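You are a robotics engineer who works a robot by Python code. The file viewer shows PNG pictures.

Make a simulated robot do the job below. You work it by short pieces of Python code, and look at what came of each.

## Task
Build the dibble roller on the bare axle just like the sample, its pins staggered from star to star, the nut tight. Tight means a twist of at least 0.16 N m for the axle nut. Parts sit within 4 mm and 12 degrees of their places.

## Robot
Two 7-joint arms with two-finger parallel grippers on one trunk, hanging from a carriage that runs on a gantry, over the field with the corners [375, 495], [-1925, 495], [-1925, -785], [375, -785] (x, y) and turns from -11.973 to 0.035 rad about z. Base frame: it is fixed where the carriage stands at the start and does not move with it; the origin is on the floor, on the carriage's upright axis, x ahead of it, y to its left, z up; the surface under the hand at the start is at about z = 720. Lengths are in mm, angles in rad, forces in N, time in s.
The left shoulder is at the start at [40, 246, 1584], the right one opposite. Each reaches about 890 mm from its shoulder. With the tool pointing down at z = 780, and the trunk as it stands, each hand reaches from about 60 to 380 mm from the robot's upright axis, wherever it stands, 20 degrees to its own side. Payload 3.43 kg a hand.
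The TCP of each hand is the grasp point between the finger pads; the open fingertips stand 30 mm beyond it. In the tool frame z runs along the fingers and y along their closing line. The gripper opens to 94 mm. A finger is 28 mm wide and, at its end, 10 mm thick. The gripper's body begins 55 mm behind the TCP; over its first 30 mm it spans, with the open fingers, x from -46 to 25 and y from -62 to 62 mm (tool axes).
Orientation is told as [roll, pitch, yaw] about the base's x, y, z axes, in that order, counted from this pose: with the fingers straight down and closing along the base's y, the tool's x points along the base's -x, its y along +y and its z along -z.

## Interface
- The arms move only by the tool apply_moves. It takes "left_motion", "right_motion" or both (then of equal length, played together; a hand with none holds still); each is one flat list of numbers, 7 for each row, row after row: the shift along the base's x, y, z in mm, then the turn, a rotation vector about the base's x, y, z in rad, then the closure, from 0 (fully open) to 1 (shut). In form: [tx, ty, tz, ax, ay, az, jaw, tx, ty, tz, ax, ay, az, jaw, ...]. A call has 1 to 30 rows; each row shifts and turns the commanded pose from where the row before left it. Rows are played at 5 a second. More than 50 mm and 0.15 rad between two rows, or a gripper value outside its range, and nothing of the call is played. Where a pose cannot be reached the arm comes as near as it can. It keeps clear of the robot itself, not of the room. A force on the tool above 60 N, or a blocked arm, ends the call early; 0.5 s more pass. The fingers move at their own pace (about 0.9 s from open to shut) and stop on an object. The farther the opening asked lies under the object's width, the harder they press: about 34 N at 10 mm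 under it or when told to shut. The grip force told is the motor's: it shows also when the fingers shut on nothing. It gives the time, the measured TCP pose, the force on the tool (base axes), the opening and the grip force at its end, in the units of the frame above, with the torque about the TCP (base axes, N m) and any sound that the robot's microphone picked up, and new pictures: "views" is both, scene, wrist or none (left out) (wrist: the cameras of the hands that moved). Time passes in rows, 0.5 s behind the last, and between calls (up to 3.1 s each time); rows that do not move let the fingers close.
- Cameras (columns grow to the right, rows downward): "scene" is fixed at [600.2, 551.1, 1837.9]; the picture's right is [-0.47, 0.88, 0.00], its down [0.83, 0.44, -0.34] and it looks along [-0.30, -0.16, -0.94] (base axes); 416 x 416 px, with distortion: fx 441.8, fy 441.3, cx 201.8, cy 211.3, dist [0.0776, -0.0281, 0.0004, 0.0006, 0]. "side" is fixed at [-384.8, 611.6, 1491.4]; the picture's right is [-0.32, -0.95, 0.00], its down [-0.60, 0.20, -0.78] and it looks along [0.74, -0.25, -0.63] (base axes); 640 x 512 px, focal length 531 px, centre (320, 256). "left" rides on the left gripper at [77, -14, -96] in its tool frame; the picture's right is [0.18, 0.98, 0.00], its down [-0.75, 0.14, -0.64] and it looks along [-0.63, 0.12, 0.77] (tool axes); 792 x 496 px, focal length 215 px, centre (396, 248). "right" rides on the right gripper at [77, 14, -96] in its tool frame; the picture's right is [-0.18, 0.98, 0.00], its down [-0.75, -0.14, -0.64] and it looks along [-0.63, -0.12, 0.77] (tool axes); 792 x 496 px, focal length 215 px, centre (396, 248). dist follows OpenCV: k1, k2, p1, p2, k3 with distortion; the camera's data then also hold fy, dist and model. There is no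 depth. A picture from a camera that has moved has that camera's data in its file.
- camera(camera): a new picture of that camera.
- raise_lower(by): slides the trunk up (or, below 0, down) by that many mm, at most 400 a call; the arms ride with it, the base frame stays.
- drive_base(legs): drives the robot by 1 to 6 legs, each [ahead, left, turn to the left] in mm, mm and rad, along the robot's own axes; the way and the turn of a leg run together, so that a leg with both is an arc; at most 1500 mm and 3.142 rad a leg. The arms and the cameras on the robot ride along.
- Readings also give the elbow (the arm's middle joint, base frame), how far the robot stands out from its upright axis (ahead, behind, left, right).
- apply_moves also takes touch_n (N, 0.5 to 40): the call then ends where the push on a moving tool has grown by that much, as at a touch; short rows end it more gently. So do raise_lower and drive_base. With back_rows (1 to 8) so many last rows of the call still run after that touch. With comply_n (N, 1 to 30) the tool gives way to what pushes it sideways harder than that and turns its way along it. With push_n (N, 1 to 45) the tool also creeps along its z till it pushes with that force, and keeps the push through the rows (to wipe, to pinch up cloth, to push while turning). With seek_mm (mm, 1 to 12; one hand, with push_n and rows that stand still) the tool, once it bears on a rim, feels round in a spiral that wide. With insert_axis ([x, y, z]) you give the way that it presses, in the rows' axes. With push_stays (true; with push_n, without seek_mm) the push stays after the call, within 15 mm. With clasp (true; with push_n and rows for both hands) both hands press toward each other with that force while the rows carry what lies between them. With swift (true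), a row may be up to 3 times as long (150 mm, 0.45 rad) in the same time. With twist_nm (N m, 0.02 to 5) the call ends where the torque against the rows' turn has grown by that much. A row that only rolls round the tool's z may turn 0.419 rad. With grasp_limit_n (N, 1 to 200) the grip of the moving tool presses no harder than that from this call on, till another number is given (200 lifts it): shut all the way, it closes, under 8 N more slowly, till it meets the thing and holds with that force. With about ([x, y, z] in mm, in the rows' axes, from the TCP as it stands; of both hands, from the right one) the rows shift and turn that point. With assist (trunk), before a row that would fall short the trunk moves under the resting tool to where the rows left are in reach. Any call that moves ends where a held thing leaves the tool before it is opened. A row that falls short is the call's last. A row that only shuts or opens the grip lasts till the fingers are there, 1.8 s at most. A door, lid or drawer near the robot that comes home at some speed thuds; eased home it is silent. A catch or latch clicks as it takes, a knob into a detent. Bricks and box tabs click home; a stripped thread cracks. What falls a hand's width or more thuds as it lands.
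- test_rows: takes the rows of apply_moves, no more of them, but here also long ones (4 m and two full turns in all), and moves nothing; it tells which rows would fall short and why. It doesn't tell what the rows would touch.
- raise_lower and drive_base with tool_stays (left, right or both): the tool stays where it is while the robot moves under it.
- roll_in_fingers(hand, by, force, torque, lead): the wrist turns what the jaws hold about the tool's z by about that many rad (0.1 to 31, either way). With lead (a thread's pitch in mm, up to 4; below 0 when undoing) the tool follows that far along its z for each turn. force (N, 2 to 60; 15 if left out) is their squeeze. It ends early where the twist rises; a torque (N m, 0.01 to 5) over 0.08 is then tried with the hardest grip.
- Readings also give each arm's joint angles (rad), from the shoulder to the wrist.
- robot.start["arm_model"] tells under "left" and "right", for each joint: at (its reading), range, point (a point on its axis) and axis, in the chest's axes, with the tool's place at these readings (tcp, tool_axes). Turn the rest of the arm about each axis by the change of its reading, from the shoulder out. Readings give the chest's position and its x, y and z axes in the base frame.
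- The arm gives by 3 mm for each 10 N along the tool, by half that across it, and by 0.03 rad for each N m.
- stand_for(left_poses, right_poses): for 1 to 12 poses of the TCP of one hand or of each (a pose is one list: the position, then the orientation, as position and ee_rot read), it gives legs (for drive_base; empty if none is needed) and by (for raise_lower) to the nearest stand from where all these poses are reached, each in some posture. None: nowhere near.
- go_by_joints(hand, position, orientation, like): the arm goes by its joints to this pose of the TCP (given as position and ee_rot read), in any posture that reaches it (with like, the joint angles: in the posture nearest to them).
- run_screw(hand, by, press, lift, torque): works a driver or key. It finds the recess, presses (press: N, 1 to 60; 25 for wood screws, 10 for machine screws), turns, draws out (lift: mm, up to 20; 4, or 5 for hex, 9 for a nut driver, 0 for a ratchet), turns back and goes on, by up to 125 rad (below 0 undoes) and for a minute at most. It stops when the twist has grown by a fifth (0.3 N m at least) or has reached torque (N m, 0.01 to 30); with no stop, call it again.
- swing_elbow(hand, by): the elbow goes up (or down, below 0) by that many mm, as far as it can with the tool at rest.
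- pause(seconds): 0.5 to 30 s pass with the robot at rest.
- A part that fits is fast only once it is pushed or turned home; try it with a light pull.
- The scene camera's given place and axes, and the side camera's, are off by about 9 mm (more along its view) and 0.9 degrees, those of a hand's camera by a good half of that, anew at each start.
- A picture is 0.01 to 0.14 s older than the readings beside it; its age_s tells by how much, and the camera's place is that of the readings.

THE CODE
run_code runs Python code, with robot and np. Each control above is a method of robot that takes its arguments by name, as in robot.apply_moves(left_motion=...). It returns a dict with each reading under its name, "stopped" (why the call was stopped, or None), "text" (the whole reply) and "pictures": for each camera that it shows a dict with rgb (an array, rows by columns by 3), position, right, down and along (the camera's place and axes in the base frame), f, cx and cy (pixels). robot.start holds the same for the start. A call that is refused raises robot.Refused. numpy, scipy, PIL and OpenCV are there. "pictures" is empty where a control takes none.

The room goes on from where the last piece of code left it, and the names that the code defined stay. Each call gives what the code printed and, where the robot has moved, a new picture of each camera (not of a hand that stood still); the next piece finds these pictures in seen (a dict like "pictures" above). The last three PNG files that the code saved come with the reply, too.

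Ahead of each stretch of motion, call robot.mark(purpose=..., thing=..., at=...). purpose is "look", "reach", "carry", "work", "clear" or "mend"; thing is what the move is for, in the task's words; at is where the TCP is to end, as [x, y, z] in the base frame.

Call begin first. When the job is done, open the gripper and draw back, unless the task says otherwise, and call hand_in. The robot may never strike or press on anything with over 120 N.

Request:
begin()

```text
The code runs in /workdir/runs/start0.
clock: 0.0
left_position: [254.6, 298.2, 1106.1]
left_ee_rot: [0.001, -0.001, 0.0]
left_ft_force: [0.5, 0.1, -0.6]
left_ft_torque: [0.02, 0.02, -0.01]
left_opening: 94.0
left_finger_force: 0.1
left_joint angles: [-0.522, -0.021, 0.108, 2.236, 0.25, -1.719, -0.351]
left_elbow: [-101.0, 238.9, 1274.5]
right_position: [390.3, 39.8, 1091.0]
right_ee_rot: [0.001, -0.001, 0.001]
right_ft_force: [0.4, 0.6, 0.0]
right_ft_torque: [-0.02, -0.02, -0.03]
right_opening: 94.0
right_finger_force: 0.1
right_joint angles: [0.138, -0.108, -0.686, 1.55, 0.031, -1.724, 0.661]
right_elbow: [109.6, -190.9, 1256.6]
trunk travel left (down, up): [-737.0, 44.0]
robot x, y, heading: [0.2, 1.3, 0.003]
stands out: [444.0, 168.0, 361.0, 309.0]
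chest position: [-0.8, -0.4, 1584.6]
chest axes: [[1.0, 0.0, 0.0], [0.0, 1.0, 0.0], [0.0, 0.0, 1.0]]
at 0 s; pictures: scene, right, left, side
```

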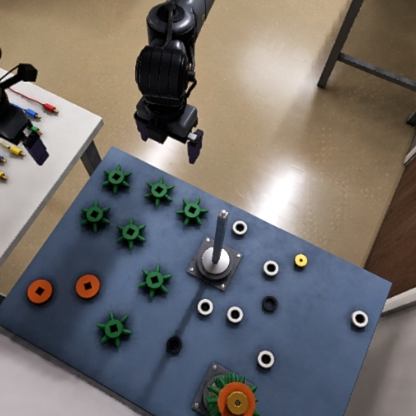

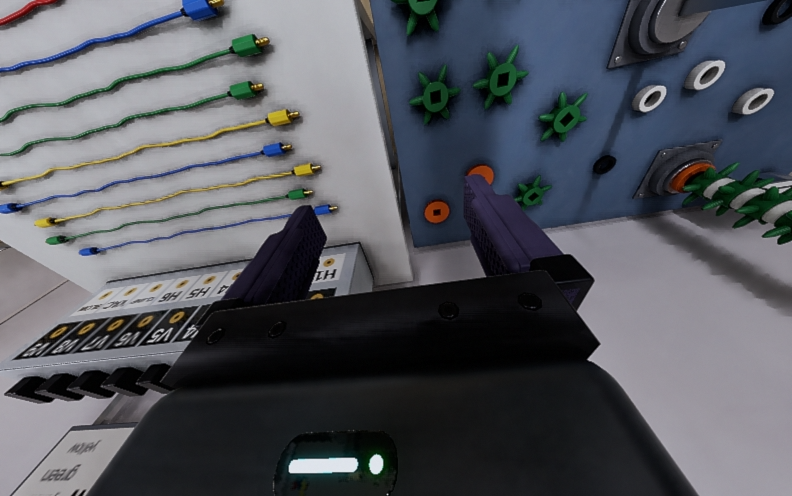

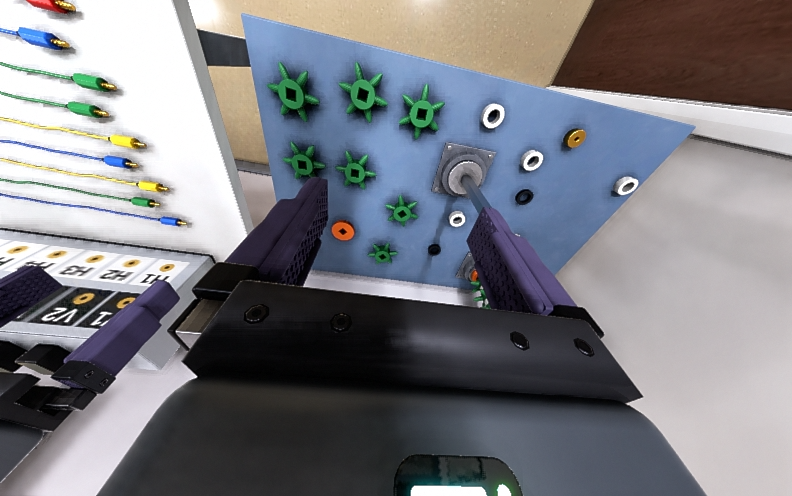

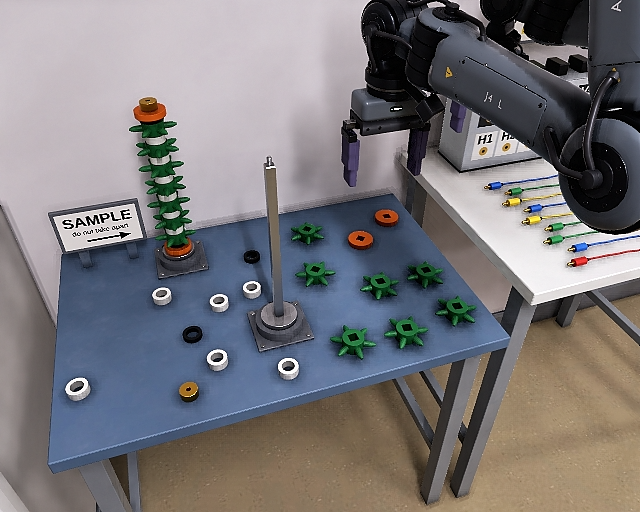

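```python
import numpy as np, cv2, os, json
from PIL import Image
print(os.getcwd())
print(robot.start.keys())
P=robot.start['pictures']
for k,v in P.items():
    print(k,{a:(b if a!='rgb' else b.shape) for a,b in v.items()})
print(robot.start['arm_model'])
def crop(img,x0,y0,x1,y1,s,name):
    im=Image.fromarray(np.asarray(img,dtype=np.uint8)[y0:y1,x0:x1]).resize((int((x1-x0)*s),int((y1-y0)*s)),Image.LANCZOS)
    im.save(name)
crop(P['side']['rgb'],100,80,240,290,6,'a.png')
crop(P['side']['rgb'],40,140,520,430,3,'b.png')
crop(P['scene']['rgb'],0,130,416,416,3,'c.png')
```

```text
/workdir/runs/start0
dict_keys(['stopped', 'text', 'clock', 'left_position', 'left_ee_rot', 'left_ft_force', 'left_ft_torque', 'left_opening', 'left_finger_force', 'left_joint angles', 'left_elbow', 'right_position', 'right_ee_rot', 'right_ft_force', 'right_ft_torque', 'right_opening', 'right_finger_force', 'right_joint angles', 'right_elbow', 'trunk travel left (down, up)', 'robot x, y, heading', 'stands out', 'chest position', 'chest axes', 'pictures', 'arm_model'])
scene {'position': array([ 600.2,  551.1, 1837.9]), 'right': array([-0.4725,  0.8814,  0.    ]), 'down': array([ 0.8273,  0.4435, -0.3448]), 'along': array([-0.3039, -0.1629, -0.9387]), 'f': 441.8, 'cx': 201.8, 'cy': 211.3, 'fy': 441.3, 'dist': array([ 0.0776, -0.0281,  0.0004,  0.0006,  0.    ]), 'model': 'radial', 'age_s': 0.087, 'rgb': (416, 416, 3)}
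right {'position': array([ 313.1,   53.7, 1186.4]), 'right': array([ 1.848e-01,  9.828e-01, -7.000e-04]), 'down': array([ 0.7533, -0.1412,  0.6423]), 'along': array([ 0.6312, -0.1192, -0.7664]), 'f': 215.0, 'cx': 396.0, 'cy': 248.0, 'age_s': 0.039, 'rgb': (496, 792, 3)}
left {'position': array([ 177. ,  283.7, 1202.8]), 'right': array([-0.1842,  0.9829,  0.0012]), 'down': array([0.7539, 0.1404, 0.6418]), 'along': array([ 0.6307,  0.1191, -0.7669]), 'f': 215.0, 'cx': 396.0, 'cy': 248.0, 'age_s': 0.048, 'rgb': (496, 792, 3)}
side {'position': array([-384.8,  611.6, 1491.4]), 'right': array([-0.3219, -0.9468,  0.    ]), 'down': array([-0.5965,  0.2028, -0.7766]), 'along': array([ 0.7352, -0.25  , -0.63  ]), 'f': 530.6, 'cx': 320.0, 'cy': 256.0, 'age_s': 0.063, 'rgb': (512, 640, 3)}
{'left': {'at': [-0.52098, -0.02025, 0.10873, 2.23524, 0.24976, -1.71967, -0.35168], 'range': [[-1.15192, 2.96706], [-0.40143, 2.56563], [-2.56563, 2.56563], [0.03491, 2.51327], [-1.46608, 1.46608], [-2.00713, 2.00713], [-3.00197, 3.00197]], 'point': [[40.0, 173.2, 0.0], [40.0, 246.2, 0.0], [-10.6, 244.1, -88.1], [-101.7, 242.7, -309.3], [181.4, 272.0, -299.6], [254.0, 298.7, -288.0], [254.0, 298.7, -343.0]], 'axis': [[0.0, -1.0, 0.0], [0.8673, 0.0, -0.4978], [0.4977, 0.0202, 0.8671], [0.1042, -0.9939, -0.0366], [-0.1392, -0.051, 0.9889], [0.3443, -0.9389, 0.0], [0.0, 0.0, 1.0]], 'slides': [False, False, False, False, False, False, False], 'tcp': [254.0, 298.7, -478.0], 'tool_axes': [[-1.0, 0.0001, 0.0], [0.0001, 1.0, 0.0], [0.0, 0.0, -1.0]]}, 'right': {'at': [0.1384, -0.10769, -0.68522, 1.54985, 0.03124, -1.72491, 0.66113], 'range': [[-1.15192, 2.96706], [-0.40143, 2.56563], [-2.56563, 2.56563], [0.03491, 2.51327], [-1.46608, 1.46608], [-2.00713, 2.00713], [-3.00197, 3.00197]], 'point': [[40.0,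 -173.2, 0.0], [40.0, -246.2, 0.0], [53.9, -235.2, -100.1], [110.1, -190.1, -328.1], [329.1, -8.5, -315.6], [390.1, 39.0, -303.6], [390.1, 39.0, -358.6]], 'axis': [[0.0, -1.0, 0.0], [-0.9904, 0.0, -0.1379], [0.1371, 0.1076, -0.9847], [0.6382, -0.7698, 0.0048], [0.1212, 0.0943, -0.9881], [0.6141, -0.7892, 0.0], [0.0, 0.0, -1.0]], 'slides': [False, False, False, False, False, False, False], 'tcp': [390.1, 39.0, -493.6], 'tool_axes': [[-1.0, -0.0001, 0.0], [-0.0001, 1.0, 0.0], [0.0, 0.0, -1.0]]}}
at 0 s; pictures: a.png, b.png, c.png
```

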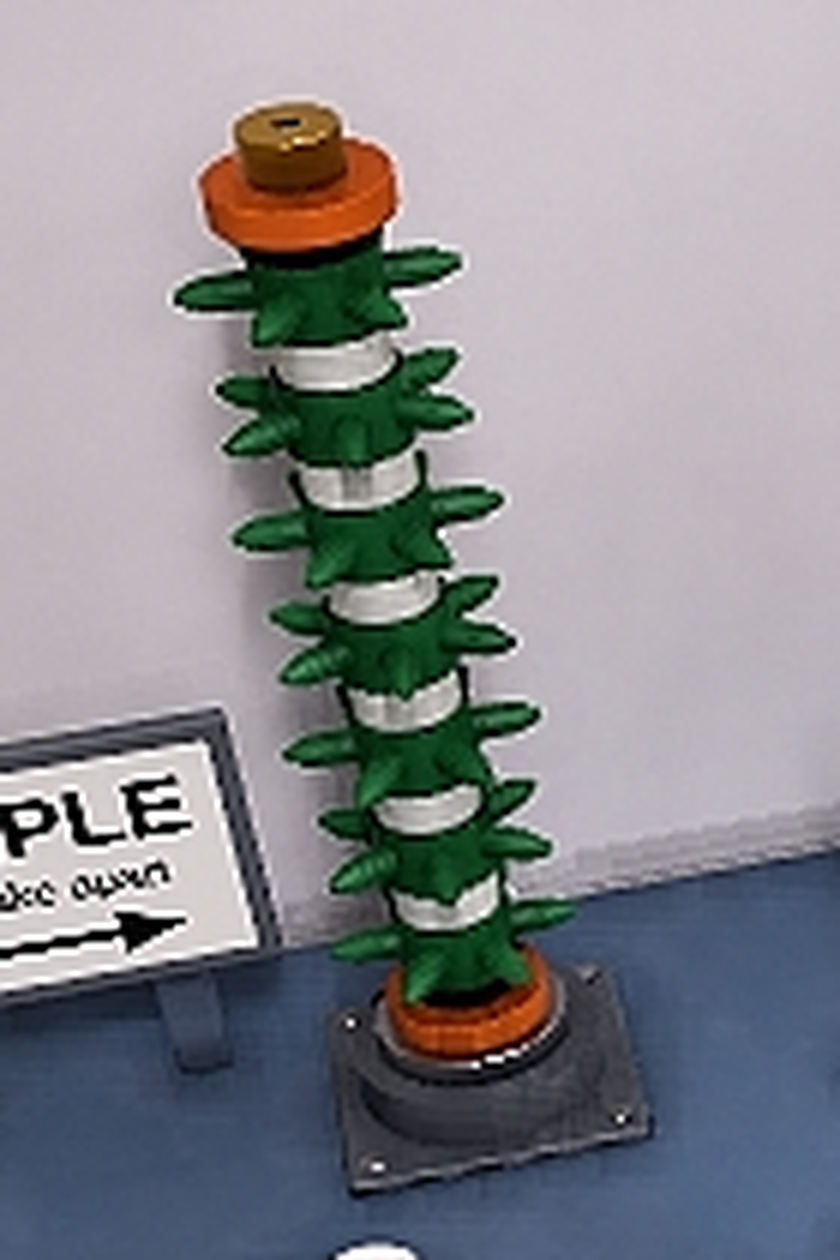

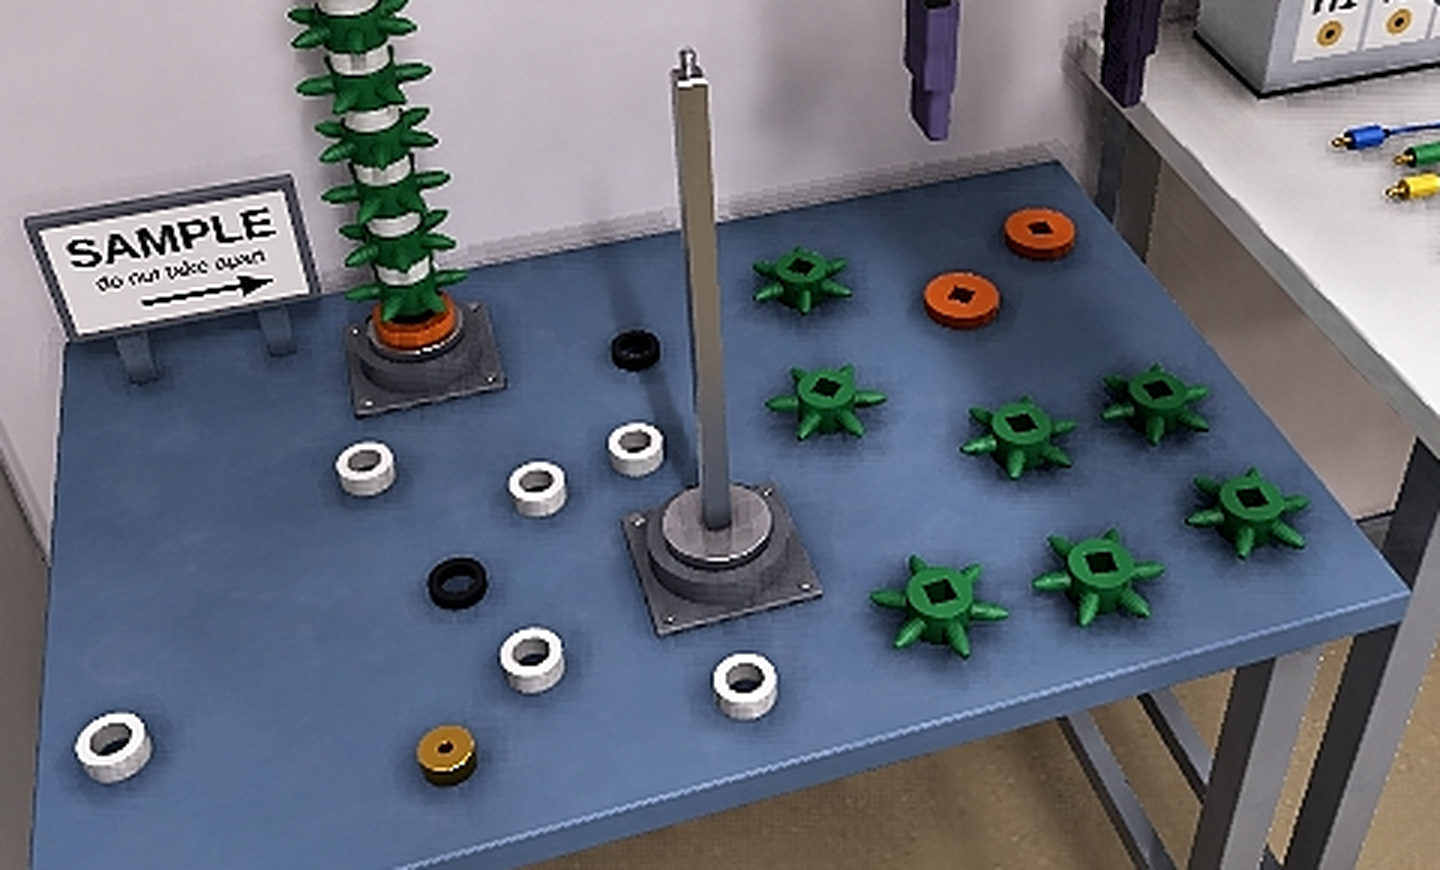

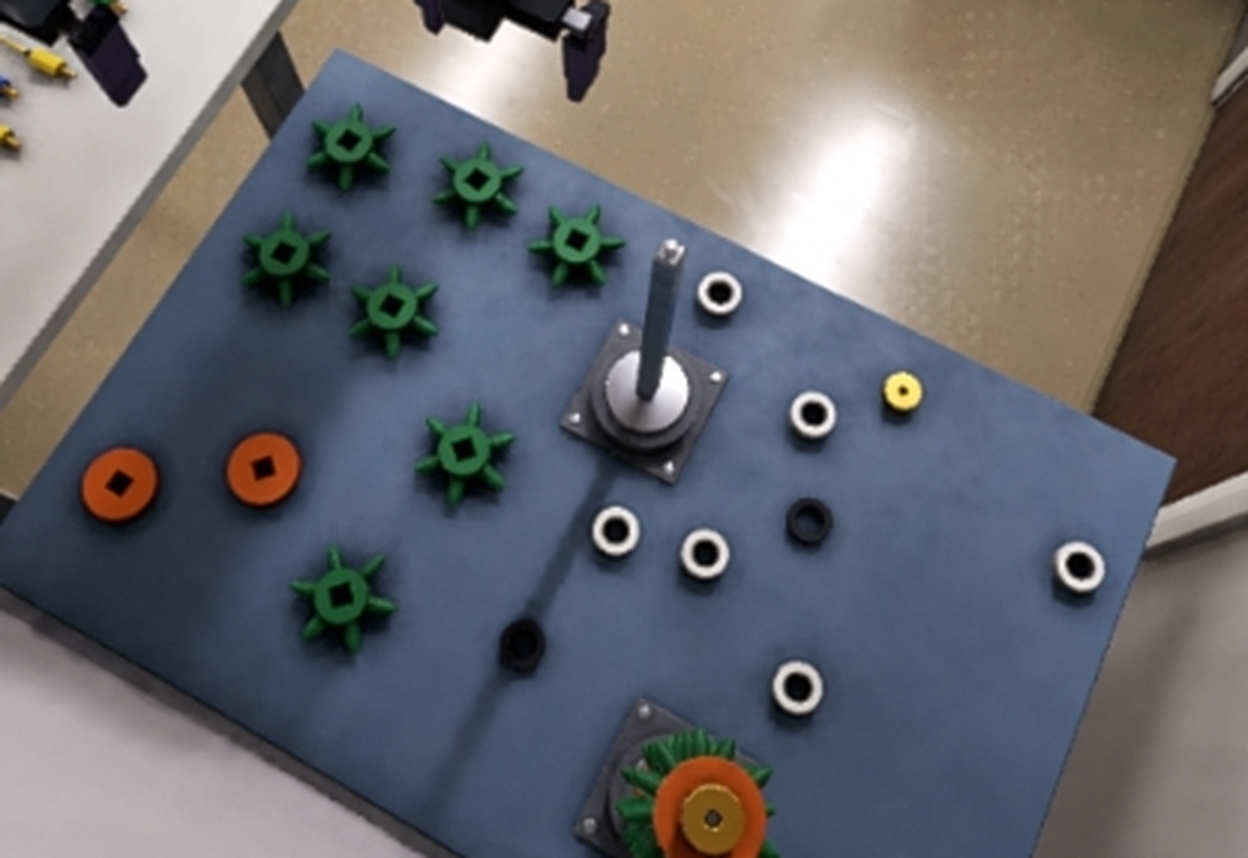

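```python
def grab(cam,n=1):
    acc=None
    for i in range(n):
        r=robot.camera(camera=cam)
        p=r['pictures'][cam]
        acc=p['rgb'].astype(float) if acc is None else acc+p['rgb']
    p=dict(p); p['rgb']=np.clip(acc/n+0.5,0,255).astype(np.uint8)
    return p
r=robot.camera(camera='side'); print(r['text'])
S0={c:grab(c,6) for c in ['scene','side','left','right']}
for c in S0: Image.fromarray(S0[c]['rgb']).save(f's0_{c}.png')
crop(S0['left']['rgb'],230,0,710,310,3.4,'a.png')
crop(S0['right']['rgb'],380,0,792,260,4,'b.png')
crop(S0['side']['rgb'],230,140,330,360,6,'c.png')
print(robot.camera(camera='side')['text'])
```

```text
taken
taken
at 0 s; pictures: a.png, b.png, c.png
```

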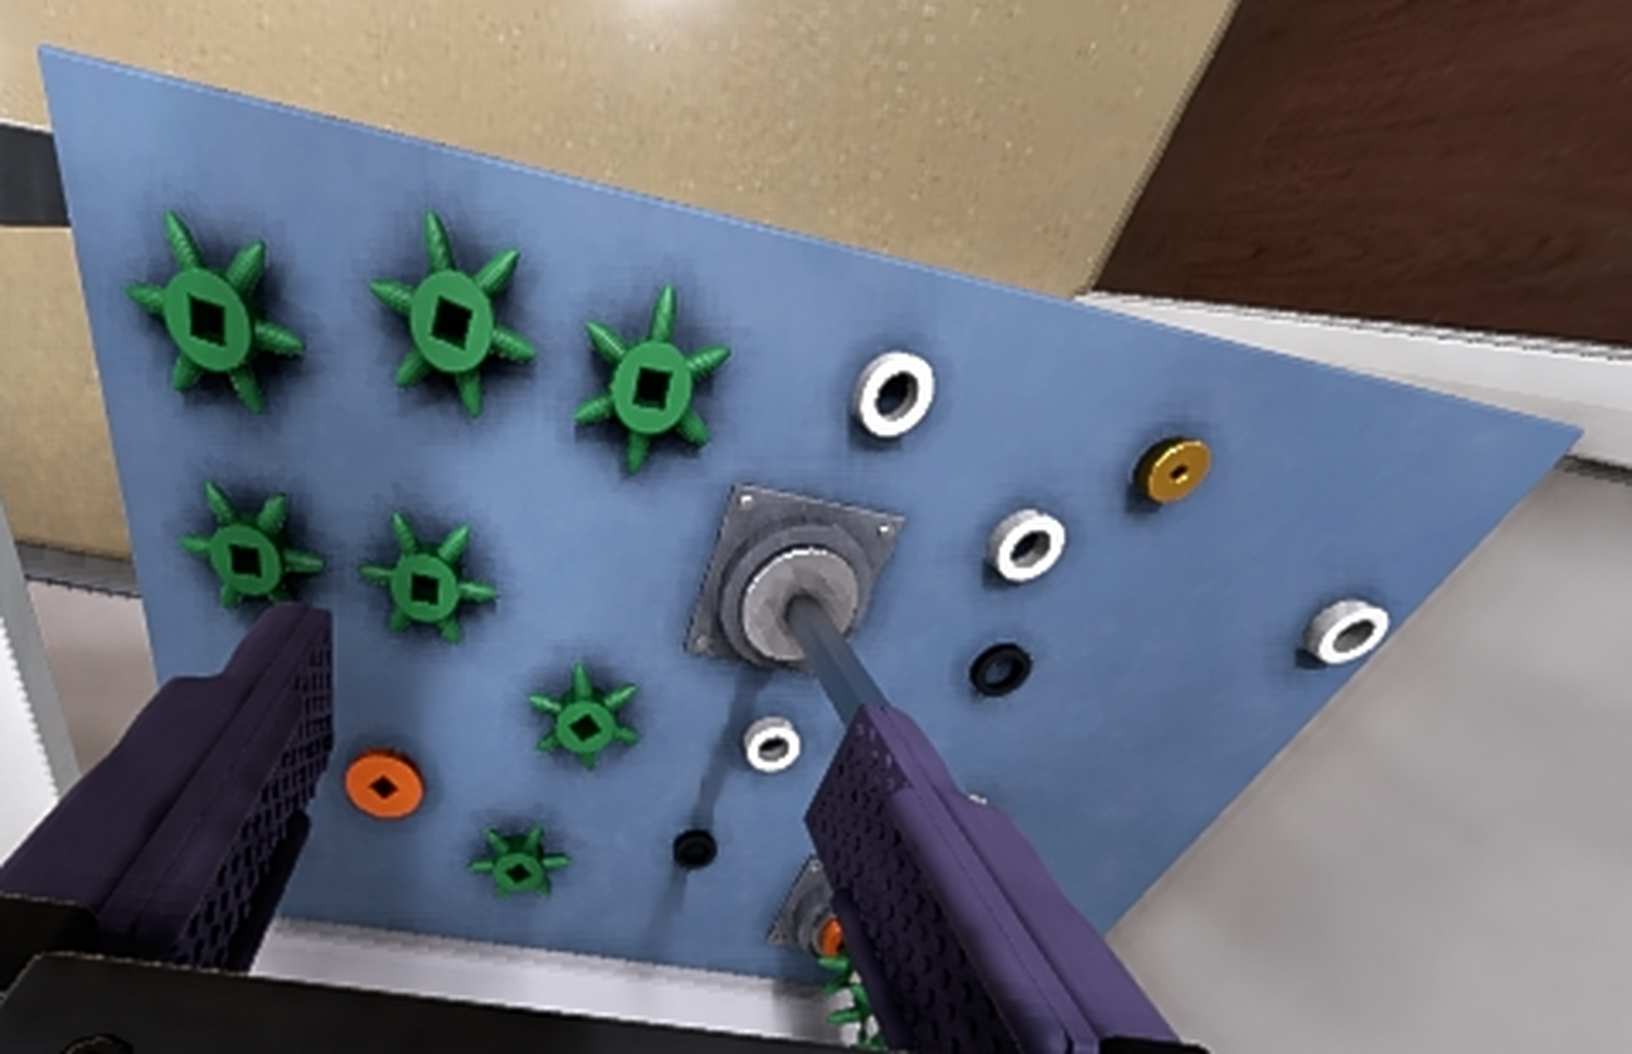

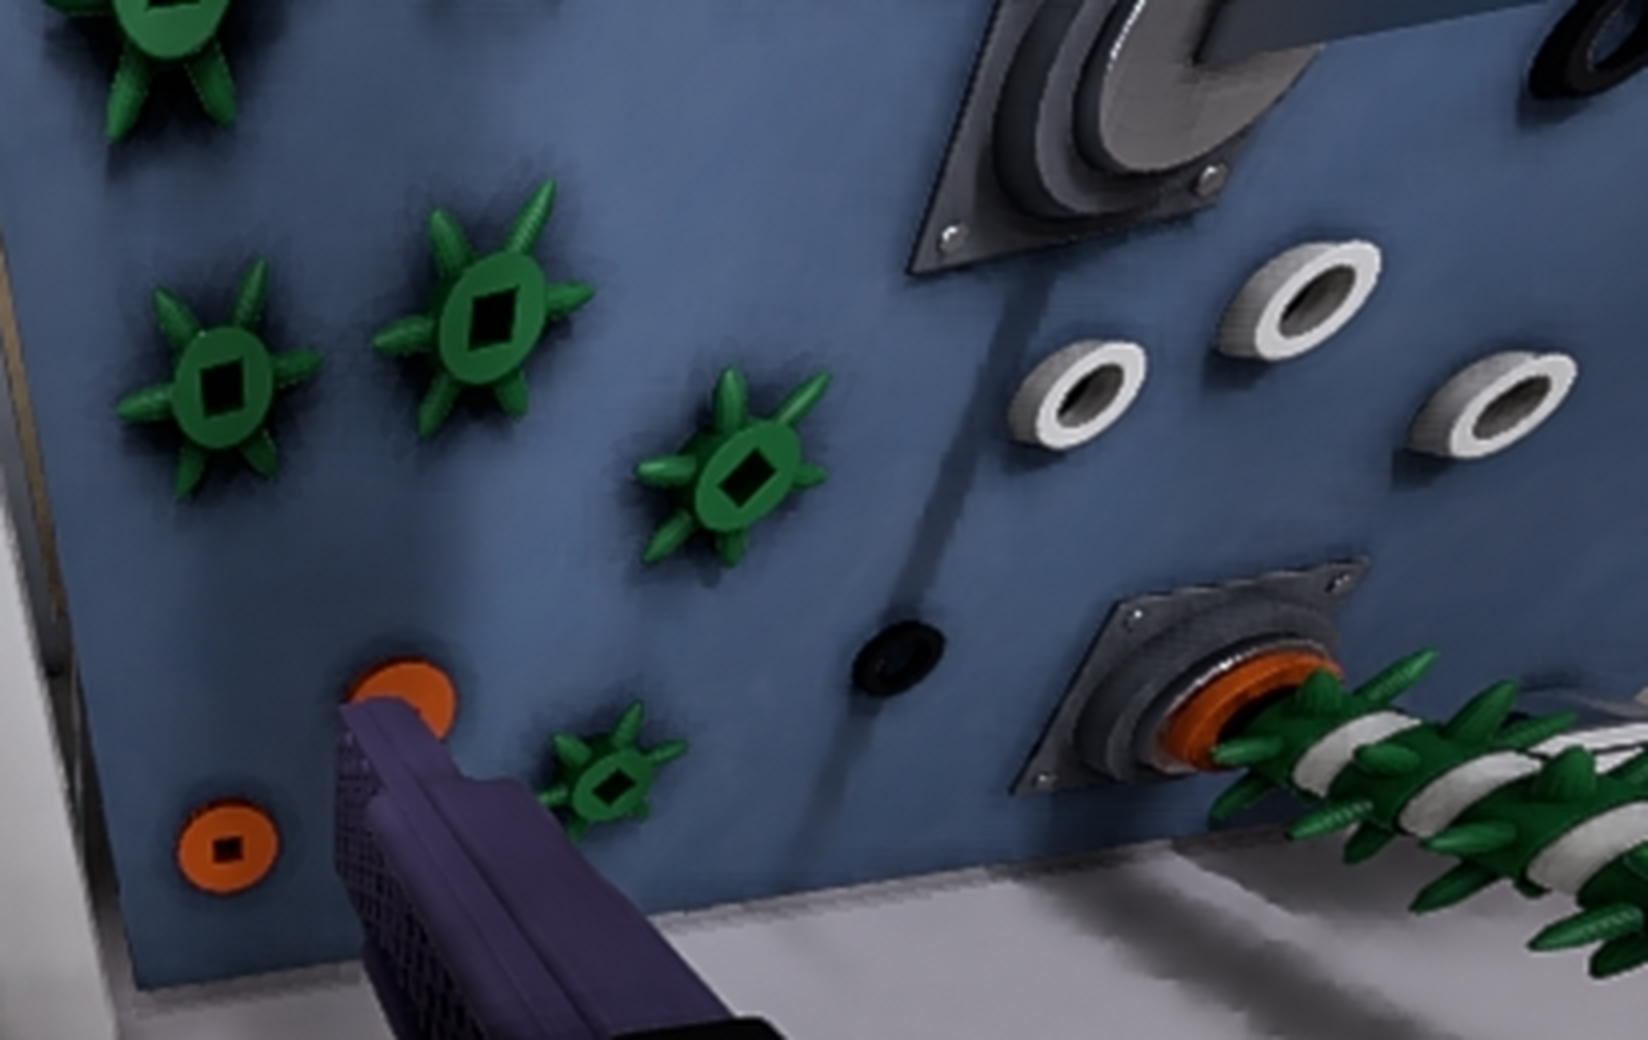

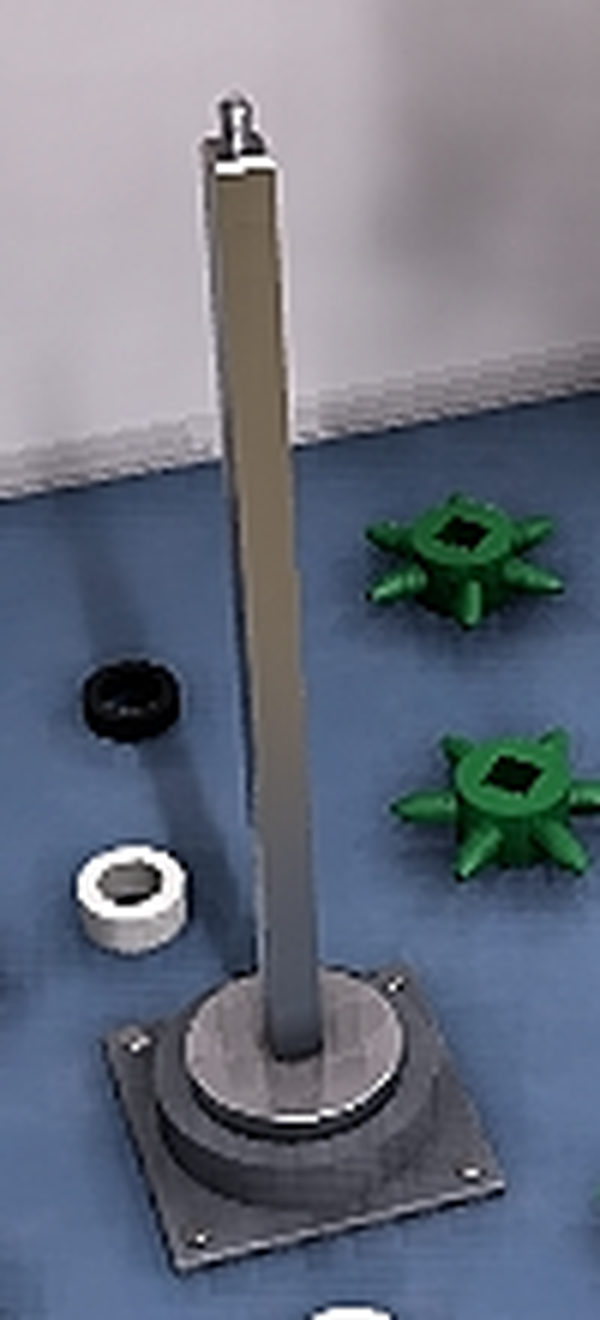

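```python
from scipy.spatial.transform import Rotation as Rot
from scipy.optimize import least_squares
def camR(p): 
    M=np.array([p['right'],p['down'],p['along']],float).T
    U,_,Vt=np.linalg.svd(M); return U@Vt
def corr(p,d):
    q=dict(p); R=camR(p); R2=R@Rot.from_rotvec(d[3:6]).as_matrix()
    q['position']=np.array(p['position'])+R@d[:3]; q['right'],q['down'],q['along']=R2.T
    return q
def proj(p,X):
    X=np.asarray(X,float); R=np.array([p['right'],p['down'],p['along']])
    c=(X-p['position'])@R.T
    x=c[...,0]/c[...,2]; y=c[...,1]/c[...,2]
    if 'dist' in p:
        k1,k2,p1,p2,k3=p['dist']; r2=x*x+y*y; k=1+k1*r2+k2*r2*r2+k3*r2**3
        x,y=x*k+2*p1*x*y+p2*(r2+2*x*x), y*k+p1*(r2+2*y*y)+2*p2*x*y
    return np.stack([p['f']*x+p['cx'],p.get('fy',p['f'])*y+p['cy']],-1)
def ray(p,u,v):
    x=(u-p['cx'])/p['f']; y=(v-p['cy'])/p.get('fy',p['f'])
    if 'dist' in p:
        xy=cv2.undistortPoints(np.array([[[x,y]]],float),np.eye(3),np.array(p['dist']))[0,0]; x,y=xy
    d=x*np.array(p['right'])+y*np.array(p['down'])+np.array(p['along']); return d/np.linalg.norm(d)
def onz(p,u,v,z):
    d=ray(p,u,v); return p['position']+d*(z-p['position'][2])/d[2]
T={'scene':(0,130,3),'side':(40,140,3),'left':(230,0,3.4),'right':(380,0,4)}
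raw={
'A':dict(scene=(350,140),side=(1249,498),left=(207,320)),
'B':dict(scene=(478,179),side=(1099,561),left=(450,321)),
'C':dict(scene=(577,239),side=(941,590),left=(653,387)),
'D':dict(scene=(284,252),side=(1157,389),left=(245,562),right=(222,386)),
'E':dict(scene=(392,306),side=(1021,422),left=(424,589),right=(493,317)),
'F':dict(scene=(463,449),side=(827,386),left=(587,726),right=(747,476)),
'G':dict(scene=(341,594),side=(802,266),left=(518,872),right=(614,787)),
'O1':dict(scene=(119,482),side=(1041,228),right=(228,849)),
'O2':dict(scene=(263,467),side=(962,295),left=(384,787)),
'W1':dict(scene=(719,292),side=(745,677),left=(897,392)),
'W2':dict(scene=(813,413),side=(532,651),left=(1030,546)),
'W3':dict(scene=(616,530),side=(636,441),left=(773,746),right=(1090,396)),
'W4':dict(scene=(705,553),side=(538,481),right=(1317,300)),
'W5':dict(scene=(798,687),side=(365,461),right=(1513,405)),
'W6':dict(scene=(1080,567),side=(112,738),left=(1354,634)),
'K1':dict(scene=(522,645),side=(636,346),left=(695,850),right=(903,660)),
'K2':dict(scene=(809,521),side=(457,577),left=(1003,671)),
'N':dict(scene=(903,390),side=(445,747),left=(1178,473)),
'tip':dict(scene=(672,246),side=(687,52)),
'b1':dict(scene=(625,329),side=(805,587),left=(746,499)),
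'b2':dict(scene=(716,377),side=(670,620),left=(885,529)),
'b3':dict(scene=(575,418),side=(767,493),left=(703,642),right=(951,238)),
'b4':dict(scene=(669,467),side=(639,522),right=(1208,179)),
'c1':dict(scene=(338,48),side=(1410,592),left=(40,45)),
'c2':dict(scene=(1177,460),left=(1582,430)),
'c3':dict(side=(1057,161),right=(135,990)),
's1':dict(scene=(644,710),side=(491,378),left=(815,866),right=(1136,615)),
's2':dict(scene=(589,825),side=(475,308),right=(1045,779)),
's3':dict(side=(368,403),right=(1341,582)),
'snut':dict(scene=(713,818),side=((100+287/6-40)*3,(80+122/6-140)*3)),
}
obs={k:{c:np.array([T[c][0]+v[0]/T[c][2],T[c][1]+v[1]/T[c][2]]) for c,v in d.items()} for k,d in raw.items()}
cams=['scene','side','left','right']; names=list(obs)
def tri(ps,uvs):
    A=np.zeros((3,3));b=np.zeros(3)
    for p,uv in zip(ps,uvs):
        d=ray(p,*uv);M=np.eye(3)-np.outer(d,d);A+=M;b+=M@p['position']
    return np.linalg.solve(A,b)
X0=np.array([tri([S0[c] for c in obs[k]],list(obs[k].values())) for k in names])
sig={'scene':(6,0.009),'side':(6,0.009),'left':(3,0.005),'right':(3,0.005)}
def res(x):
    r=[];C={c:corr(S0[c],x[6*i:6*i+6]) for i,c in enumerate(cams)}
    X=x[24:].reshape(-1,3)
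    for k,Xk in zip(names,X):
        for c,uv in obs[k].items(): r+=list((proj(C[c],Xk)-uv)/0.35)
    for i,c in enumerate(cams): r+=list(x[6*i:6*i+3]/sig[c][0])+list(x[6*i+3:6*i+6]/sig[c][1])
    for g in (['A','B','C','D','E','F','G'],['W1','W2','W3','W4','W5','W6'],['c1','c2','c3'],['b1','b2','b3','b4','s1','s2','s3']):
        z=np.array([X[names.index(k),2] for k in g]); r+=list((z-z.mean())/0.5)
    return np.array(r)
sol=least_squares(res,np.r_[np.zeros(24),X0.ravel()],loss='soft_l1',x_scale='jac')
np.set_printoptions(precision=3,suppress=True,linewidth=160)
print(sol.cost,len(sol.fun)); print(sol.x[:24].reshape(4,6))
CD={c:sol.x[6*i:6*i+6].copy() for i,c in enumerate(cams)}
XP={k:v for k,v in zip(names,sol.x[24:].reshape(-1,3))}
for k in names: print(k,XP[k].round(1), {c:(proj(corr(S0[c],CD[c]),XP[k])-uv).round(1).tolist() for c,uv in obs[k].items()})
```

```text
38.61054798451279 233
[[-1.557 -7.464  0.221  0.013  0.01  -0.002]
 [ 0.157  0.59  -5.329  0.    -0.001 -0.008]
 [-2.341 -1.734  2.027  0.001 -0.006 -0.002]
 [ 5.684  1.859 -0.497  0.003 -0.001  0.002]]
A [243.3 110.1 752.1] {'scene': [-0.0, -0.0], 'side': [0.4, -0.2], 'left': [0.3, 0.0]}
B [221.8 230.1 752.1] {'scene': [-0.1, -0.1], 'side': [0.5, 0.1], 'left': [0.4, 0.2]}
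C [230.5 336.  752.2] {'scene': [-0.0, 0.0], 'side': [-0.3, 0.1], 'left': [-0.3, -0.1]}
D [362.5 117.3 752.1] {'scene': [-0.1, 0.1], 'side': [0.2, -0.1], 'left': [0.0, -0.5], 'right': [0.2, 0.1]}
E [360.  225.  752.1] {'scene': [-0.1, -0.2], 'side': [-0.0, 0.0], 'left': [0.1, -0.1], 'right': [0.1, 0.1]}
F [438.4 342.2 752. ] {'scene': [0.1, -0.2], 'side': [0.1, 0.3], 'left': [-0.7, 0.3], 'right': [0.3, 0.1]}
G [583.9 315.8 752.2] {'scene': [-0.1, 0.0], 'side': [-0.1, 0.1], 'left': [0.1, 0.1], 'right': [-0.1, -0.2]}
O1 [592.  105.4 738.8] {'scene': [0.2, -0.0], 'side': [-0.2, -0.1], 'right': [-0.3, -0.0]}
O2 [527.4 201.5 737.9] {'scene': [0.1, 0.1], 'side': [-0.0, -0.1], 'left': [-0.1, -0.1]}
W1 [210.8 467.9 741.2] {'scene': [0.4, -0.1], 'side': [0.2, 0.2], 'left': [-0.1, 0.4]}
W2 [270.7 585.2 741.2] {'scene': [0.1, 0.0], 'side': [0.2, 0.1], 'left': [0.0, 0.2]}
W3 [436.2 483.6 741.1] {'scene': [-0.2, 0.0], 'side': [-0.0, 0.1], 'left': [0.1, 0.5], 'right': [-0.0, -0.2]}
W4 [417.6 556.  741.2] {'scene': [-0.0, -0.1], 'side': [-0.1, 0.0], 'right': [-0.0, 0.0]}
W5 [474.5 665.4 741. ] {'scene': [-0.0, -0.1], 'side': [0.0, 0.0], 'right': [0.1, 0.2]}
W6 [282.6 826.  741.1] {'scene': [0.2, -0.2], 'side': [-0.1, -0.1], 'left': [-0.2, -0.0]}
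K1 [548.4 459.2 733.9] {'scene': [0.0, -0.5], 'side': [-0.2, 0.2], 'left': [0.0, 0.1], 'right': [-0.1, 0.3]}
K2 [352.4 620.3 734.5] {'scene': [0.1, -0.1], 'side': [0.0, 0.1], 'left': [-0.1, 0.3]}
N [217.4 644.8 740.1] {'scene': [0.2, 0.7], 'side': [0.1, -0.2], 'left': [0.0, -0.4]}
tip [ 323.6  455.2 1099.4] {'scene': [-0.1, -0.0], 'side': [-0.1, 0.0]}
b1 [278.2 409.2 731.3] {'scene': [-0.1, 0.1], 'side': [0.1, -0.2], 'left': [0.3, -0.1]}
b2 [278.9 498.4 731.2] {'scene': [-0.1, 0.0], 'side': [-0.1, -0.5], 'left': [0.1, -0.3]}
b3 [369.8 409.1 731.4] {'scene': [-0.2, 0.7], 'side': [-0.5, -0.6], 'left': [-0.6, -0.4], 'right': [0.0, -0.3]}
b4 [368.7 498.1 731.4] {'scene': [-0.3, 0.4], 'side': [-0.2, -0.3], 'right': [-0.1, -0.8]}
c1 [157.5  37.8 723.6] {'scene': [-0.0, -0.1], 'side': [-0.4, 0.4], 'left': [-0.3, 0.1]}
c2 [157.1 869.6 723.6] {'scene': [-0.1, 0.1], 'left': [0.1, -0.0]}
c3 [703.6  37.  723.5] {'side': [0.3, -0.0], 'right': [0.3, 0.1]}
s1 [546.8 567.7 731.6] {'scene': [-0.0, 0.2], 'side': [0.6, 0.3], 'left': [0.7, -0.2], 'right': [0.0, 0.2]}
s2 [637.5 568.2 731.6] {'scene': [0.2, -0.1], 'side': [-0.4, -0.0], 'right': [-0.6, -0.1]}
s3 [547.8 658.  731.4] {'side': [0.0, 0.0], 'right': [0.0, 0.0]}
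snut [ 591.   614.3 1103.8] {'scene': [-0.0, -0.0], 'side': [-0.0, 0.0]}
at 0 s; pictures: none, as the robot has not moved
```

```python
C0={c:corr(S0[c],CD[c]) for c in cams}
crop(S0['side']['rgb'],320,0,520,200,6,'a.png')
im=S0['scene']['rgb'].astype(float); im=(255*(im/255)**0.55).astype(np.uint8)
crop(im,0,0,220,180,6,'b.png')
def ortho(p,x0,x1,y0,y1,z,s=4):
    # picture: up = +x, left = +y
    xs=x1-(np.arange(int((x1-x0)*s))+0.5)/s; ys=y1-(np.arange(int((y1-y0)*s))+0.5)/s
    Xg,Yg=np.meshgrid(xs,ys,indexing='ij')
    uv=proj(p,np.stack([Xg,Yg,np.full_like(Xg,z)],-1))-0.5
    return cv2.remap(p['rgb'],uv[...,0].astype(np.float32),uv[...,1].astype(np.float32),cv2.INTER_CUBIC)
def grid(img,x0,x1,y0,y1,s,step=10,col=(255,255,0),al=0.35):
    o=img.copy()
    for x in np.arange(np.ceil(x0/step)*step,x1+1e-6,step):
        r=int(round((x1-x)*s)); cv2.line(o,(0,r),(o.shape[1],r),col,1)
    for y in np.arange(np.ceil(y0/step)*step,y1+1e-6,step):
        c=int(round((y1-y)*s)); cv2.line(o,(c,0),(c,o.shape[0]),col,1)
    o=cv2.addWeighted(o,al,img,1-al,0)
    for x in np.arange(np.ceil(x0/step/2)*step*2,x1+1e-6,step*2):
        cv2.putText(o,str(int(x)),(0,int((x1-x)*s)+4),0,0.4,(255,255,255),1)
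    for y in np.arange(np.ceil(y0/step/2)*step*2,y1+1e-6,step*2):
        cv2.putText(o,str(int(y)),(int((y1-y)*s)-12,10),0,0.4,(255,255,255),1)
    return o
b=(160,300,50,500)
Image.fromarray(np.vstack([grid(ortho(C0[c],*b,752,3.5),*b,3.5) for c in ['left','scene']])).save('c.png')
```

```text
at 0 s; pictures: a.png, b.png, c.png
```

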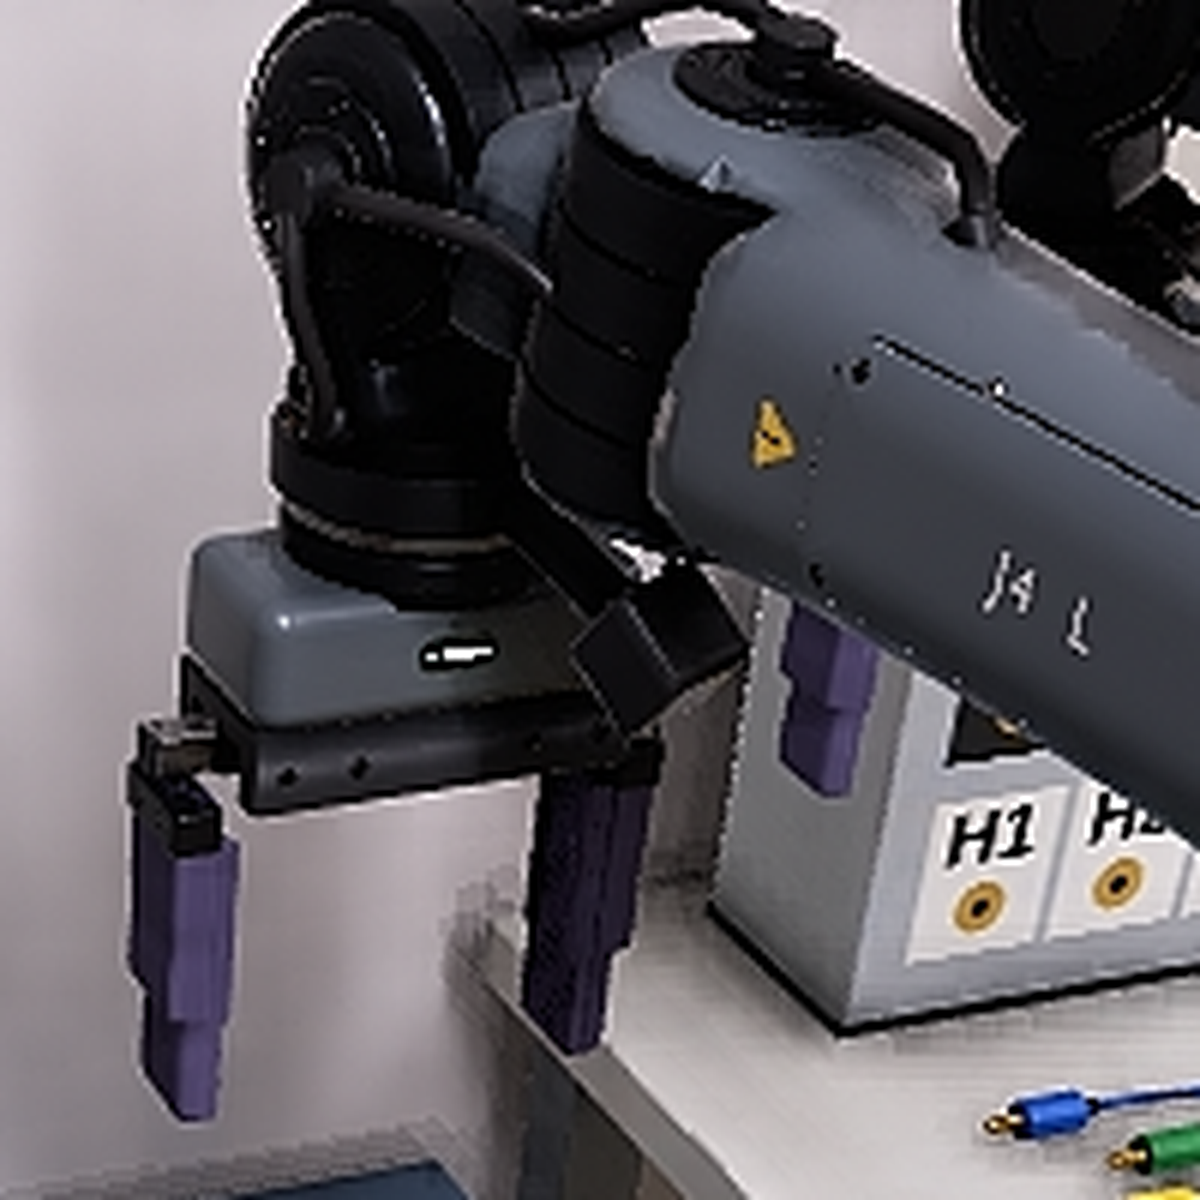

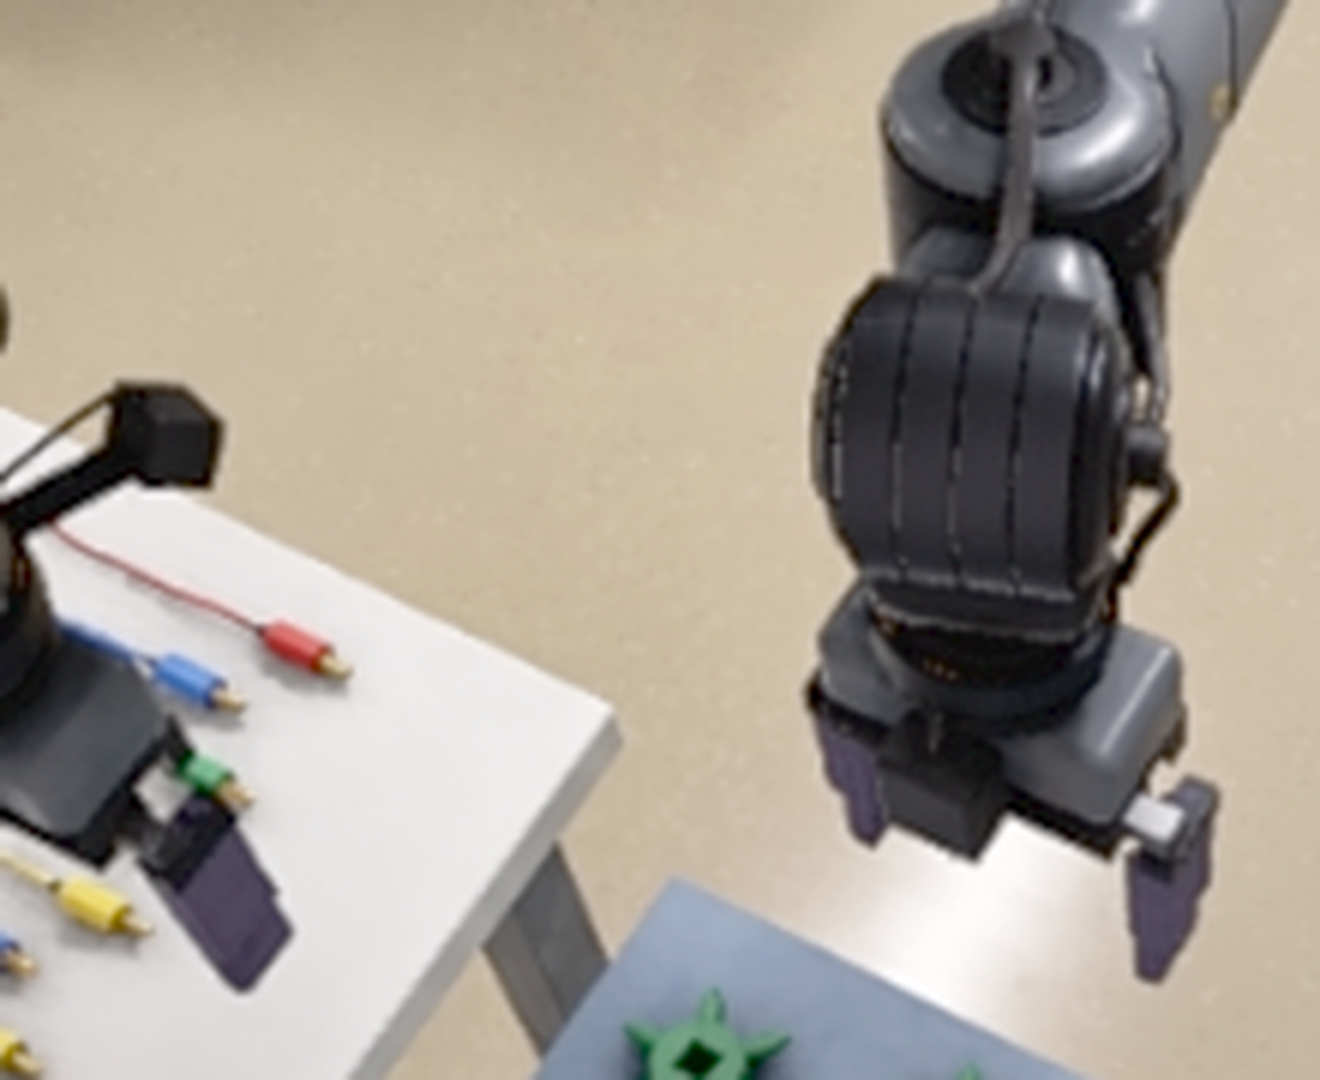

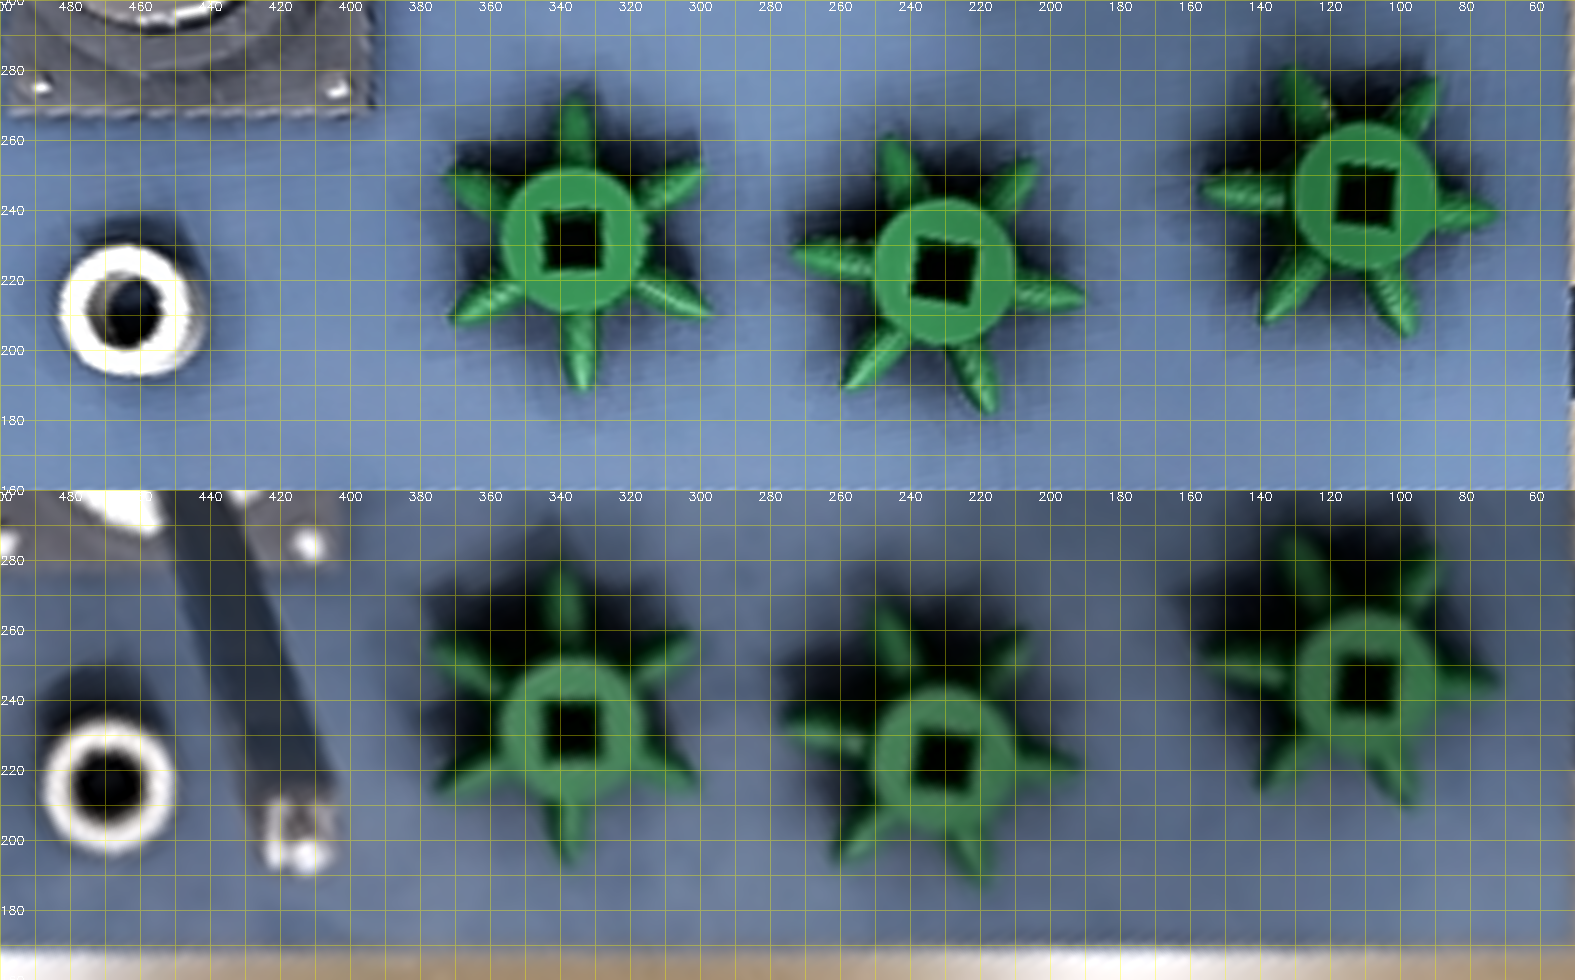

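```python
def tile(k,c,z=None,h=50,s=4,CC=None):
    CC=CC or C0
    x,y,zz=XP[k]; z=zz if z is None else z
    b=(x-h,x+h,y-h,y+h); o=ortho(CC[c],*b,z,s)
    o=(255*(o/255.)**0.7).astype(np.uint8)
    cv2.putText(o,k+' '+c,(3,14),0,0.5,(255,255,0),1)
    n=o.shape[0]//2
    for d in range(-40,41,10):
        cv2.line(o,(int(n+d*s),n-2),(int(n+d*s),n+2),(255,255,0),1); cv2.line(o,(n-2,int(n+d*s)),(n+2,int(n+d*s)),(255,255,0),1)
    return o
Image.fromarray(np.vstack([np.hstack([tile(k,c) for k in 'DEFG']) for c in ['scene','left','right']])).save('a.png')
Image.fromarray(np.vstack([np.hstack([tile(k,c,h=35,s=4.5) for k in ['O1','O2','K1','K2','N']]) for c in ['scene','left','right','side']])).save('b.png')
# vertical-plane views of the sample and the axle
def vortho(p,c,az,w,z0,z1,s=4):
    e=np.array([np.cos(az),np.sin(az),0]); ts=-w+(np.arange(int(2*w*s))+.5)/s; zs=z1-(np.arange(int((z1-z0)*s))+.5)/s
    Z,Tt=np.meshgrid(zs,ts,indexing='ij')
    X=np.array([c[0],c[1],0])+Tt[...,None]*e; X[...,2]=Z
    uv=proj(p,X)-.5
    o=cv2.remap(p['rgb'],uv[...,0].astype(np.float32),uv[...,1].astype(np.float32),cv2.INTER_CUBIC)
    for z in range(int(z0//10*10),int(z1),10):
        r=int((z1-z)*s); cv2.line(o,(0,r),(12,r),(255,255,0),1)
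        if z%20==0: cv2.putText(o,str(z),(14,r+4),0,0.4,(255,255,0),1)
    for t in range(-int(w//10*10),int(w),10):
        cc=int((t+w)*s); cv2.line(o,(cc,0),(cc,14 if t else 28),(255,0,0),1)
    return o
Image.fromarray(np.hstack([vortho(C0['side'],(592.3,613),-np.pi/2,60,715,1120,3.5),vortho(C0['side'],(592.3-18,613),-np.pi/2,60,715,1120,3.5),vortho(C0['side'],(324-8,453.7),-np.pi/2,60,715,1120,3.5)])).save('c.png')
```

```text
at 0 s; pictures: a.png, b.png, c.png
```

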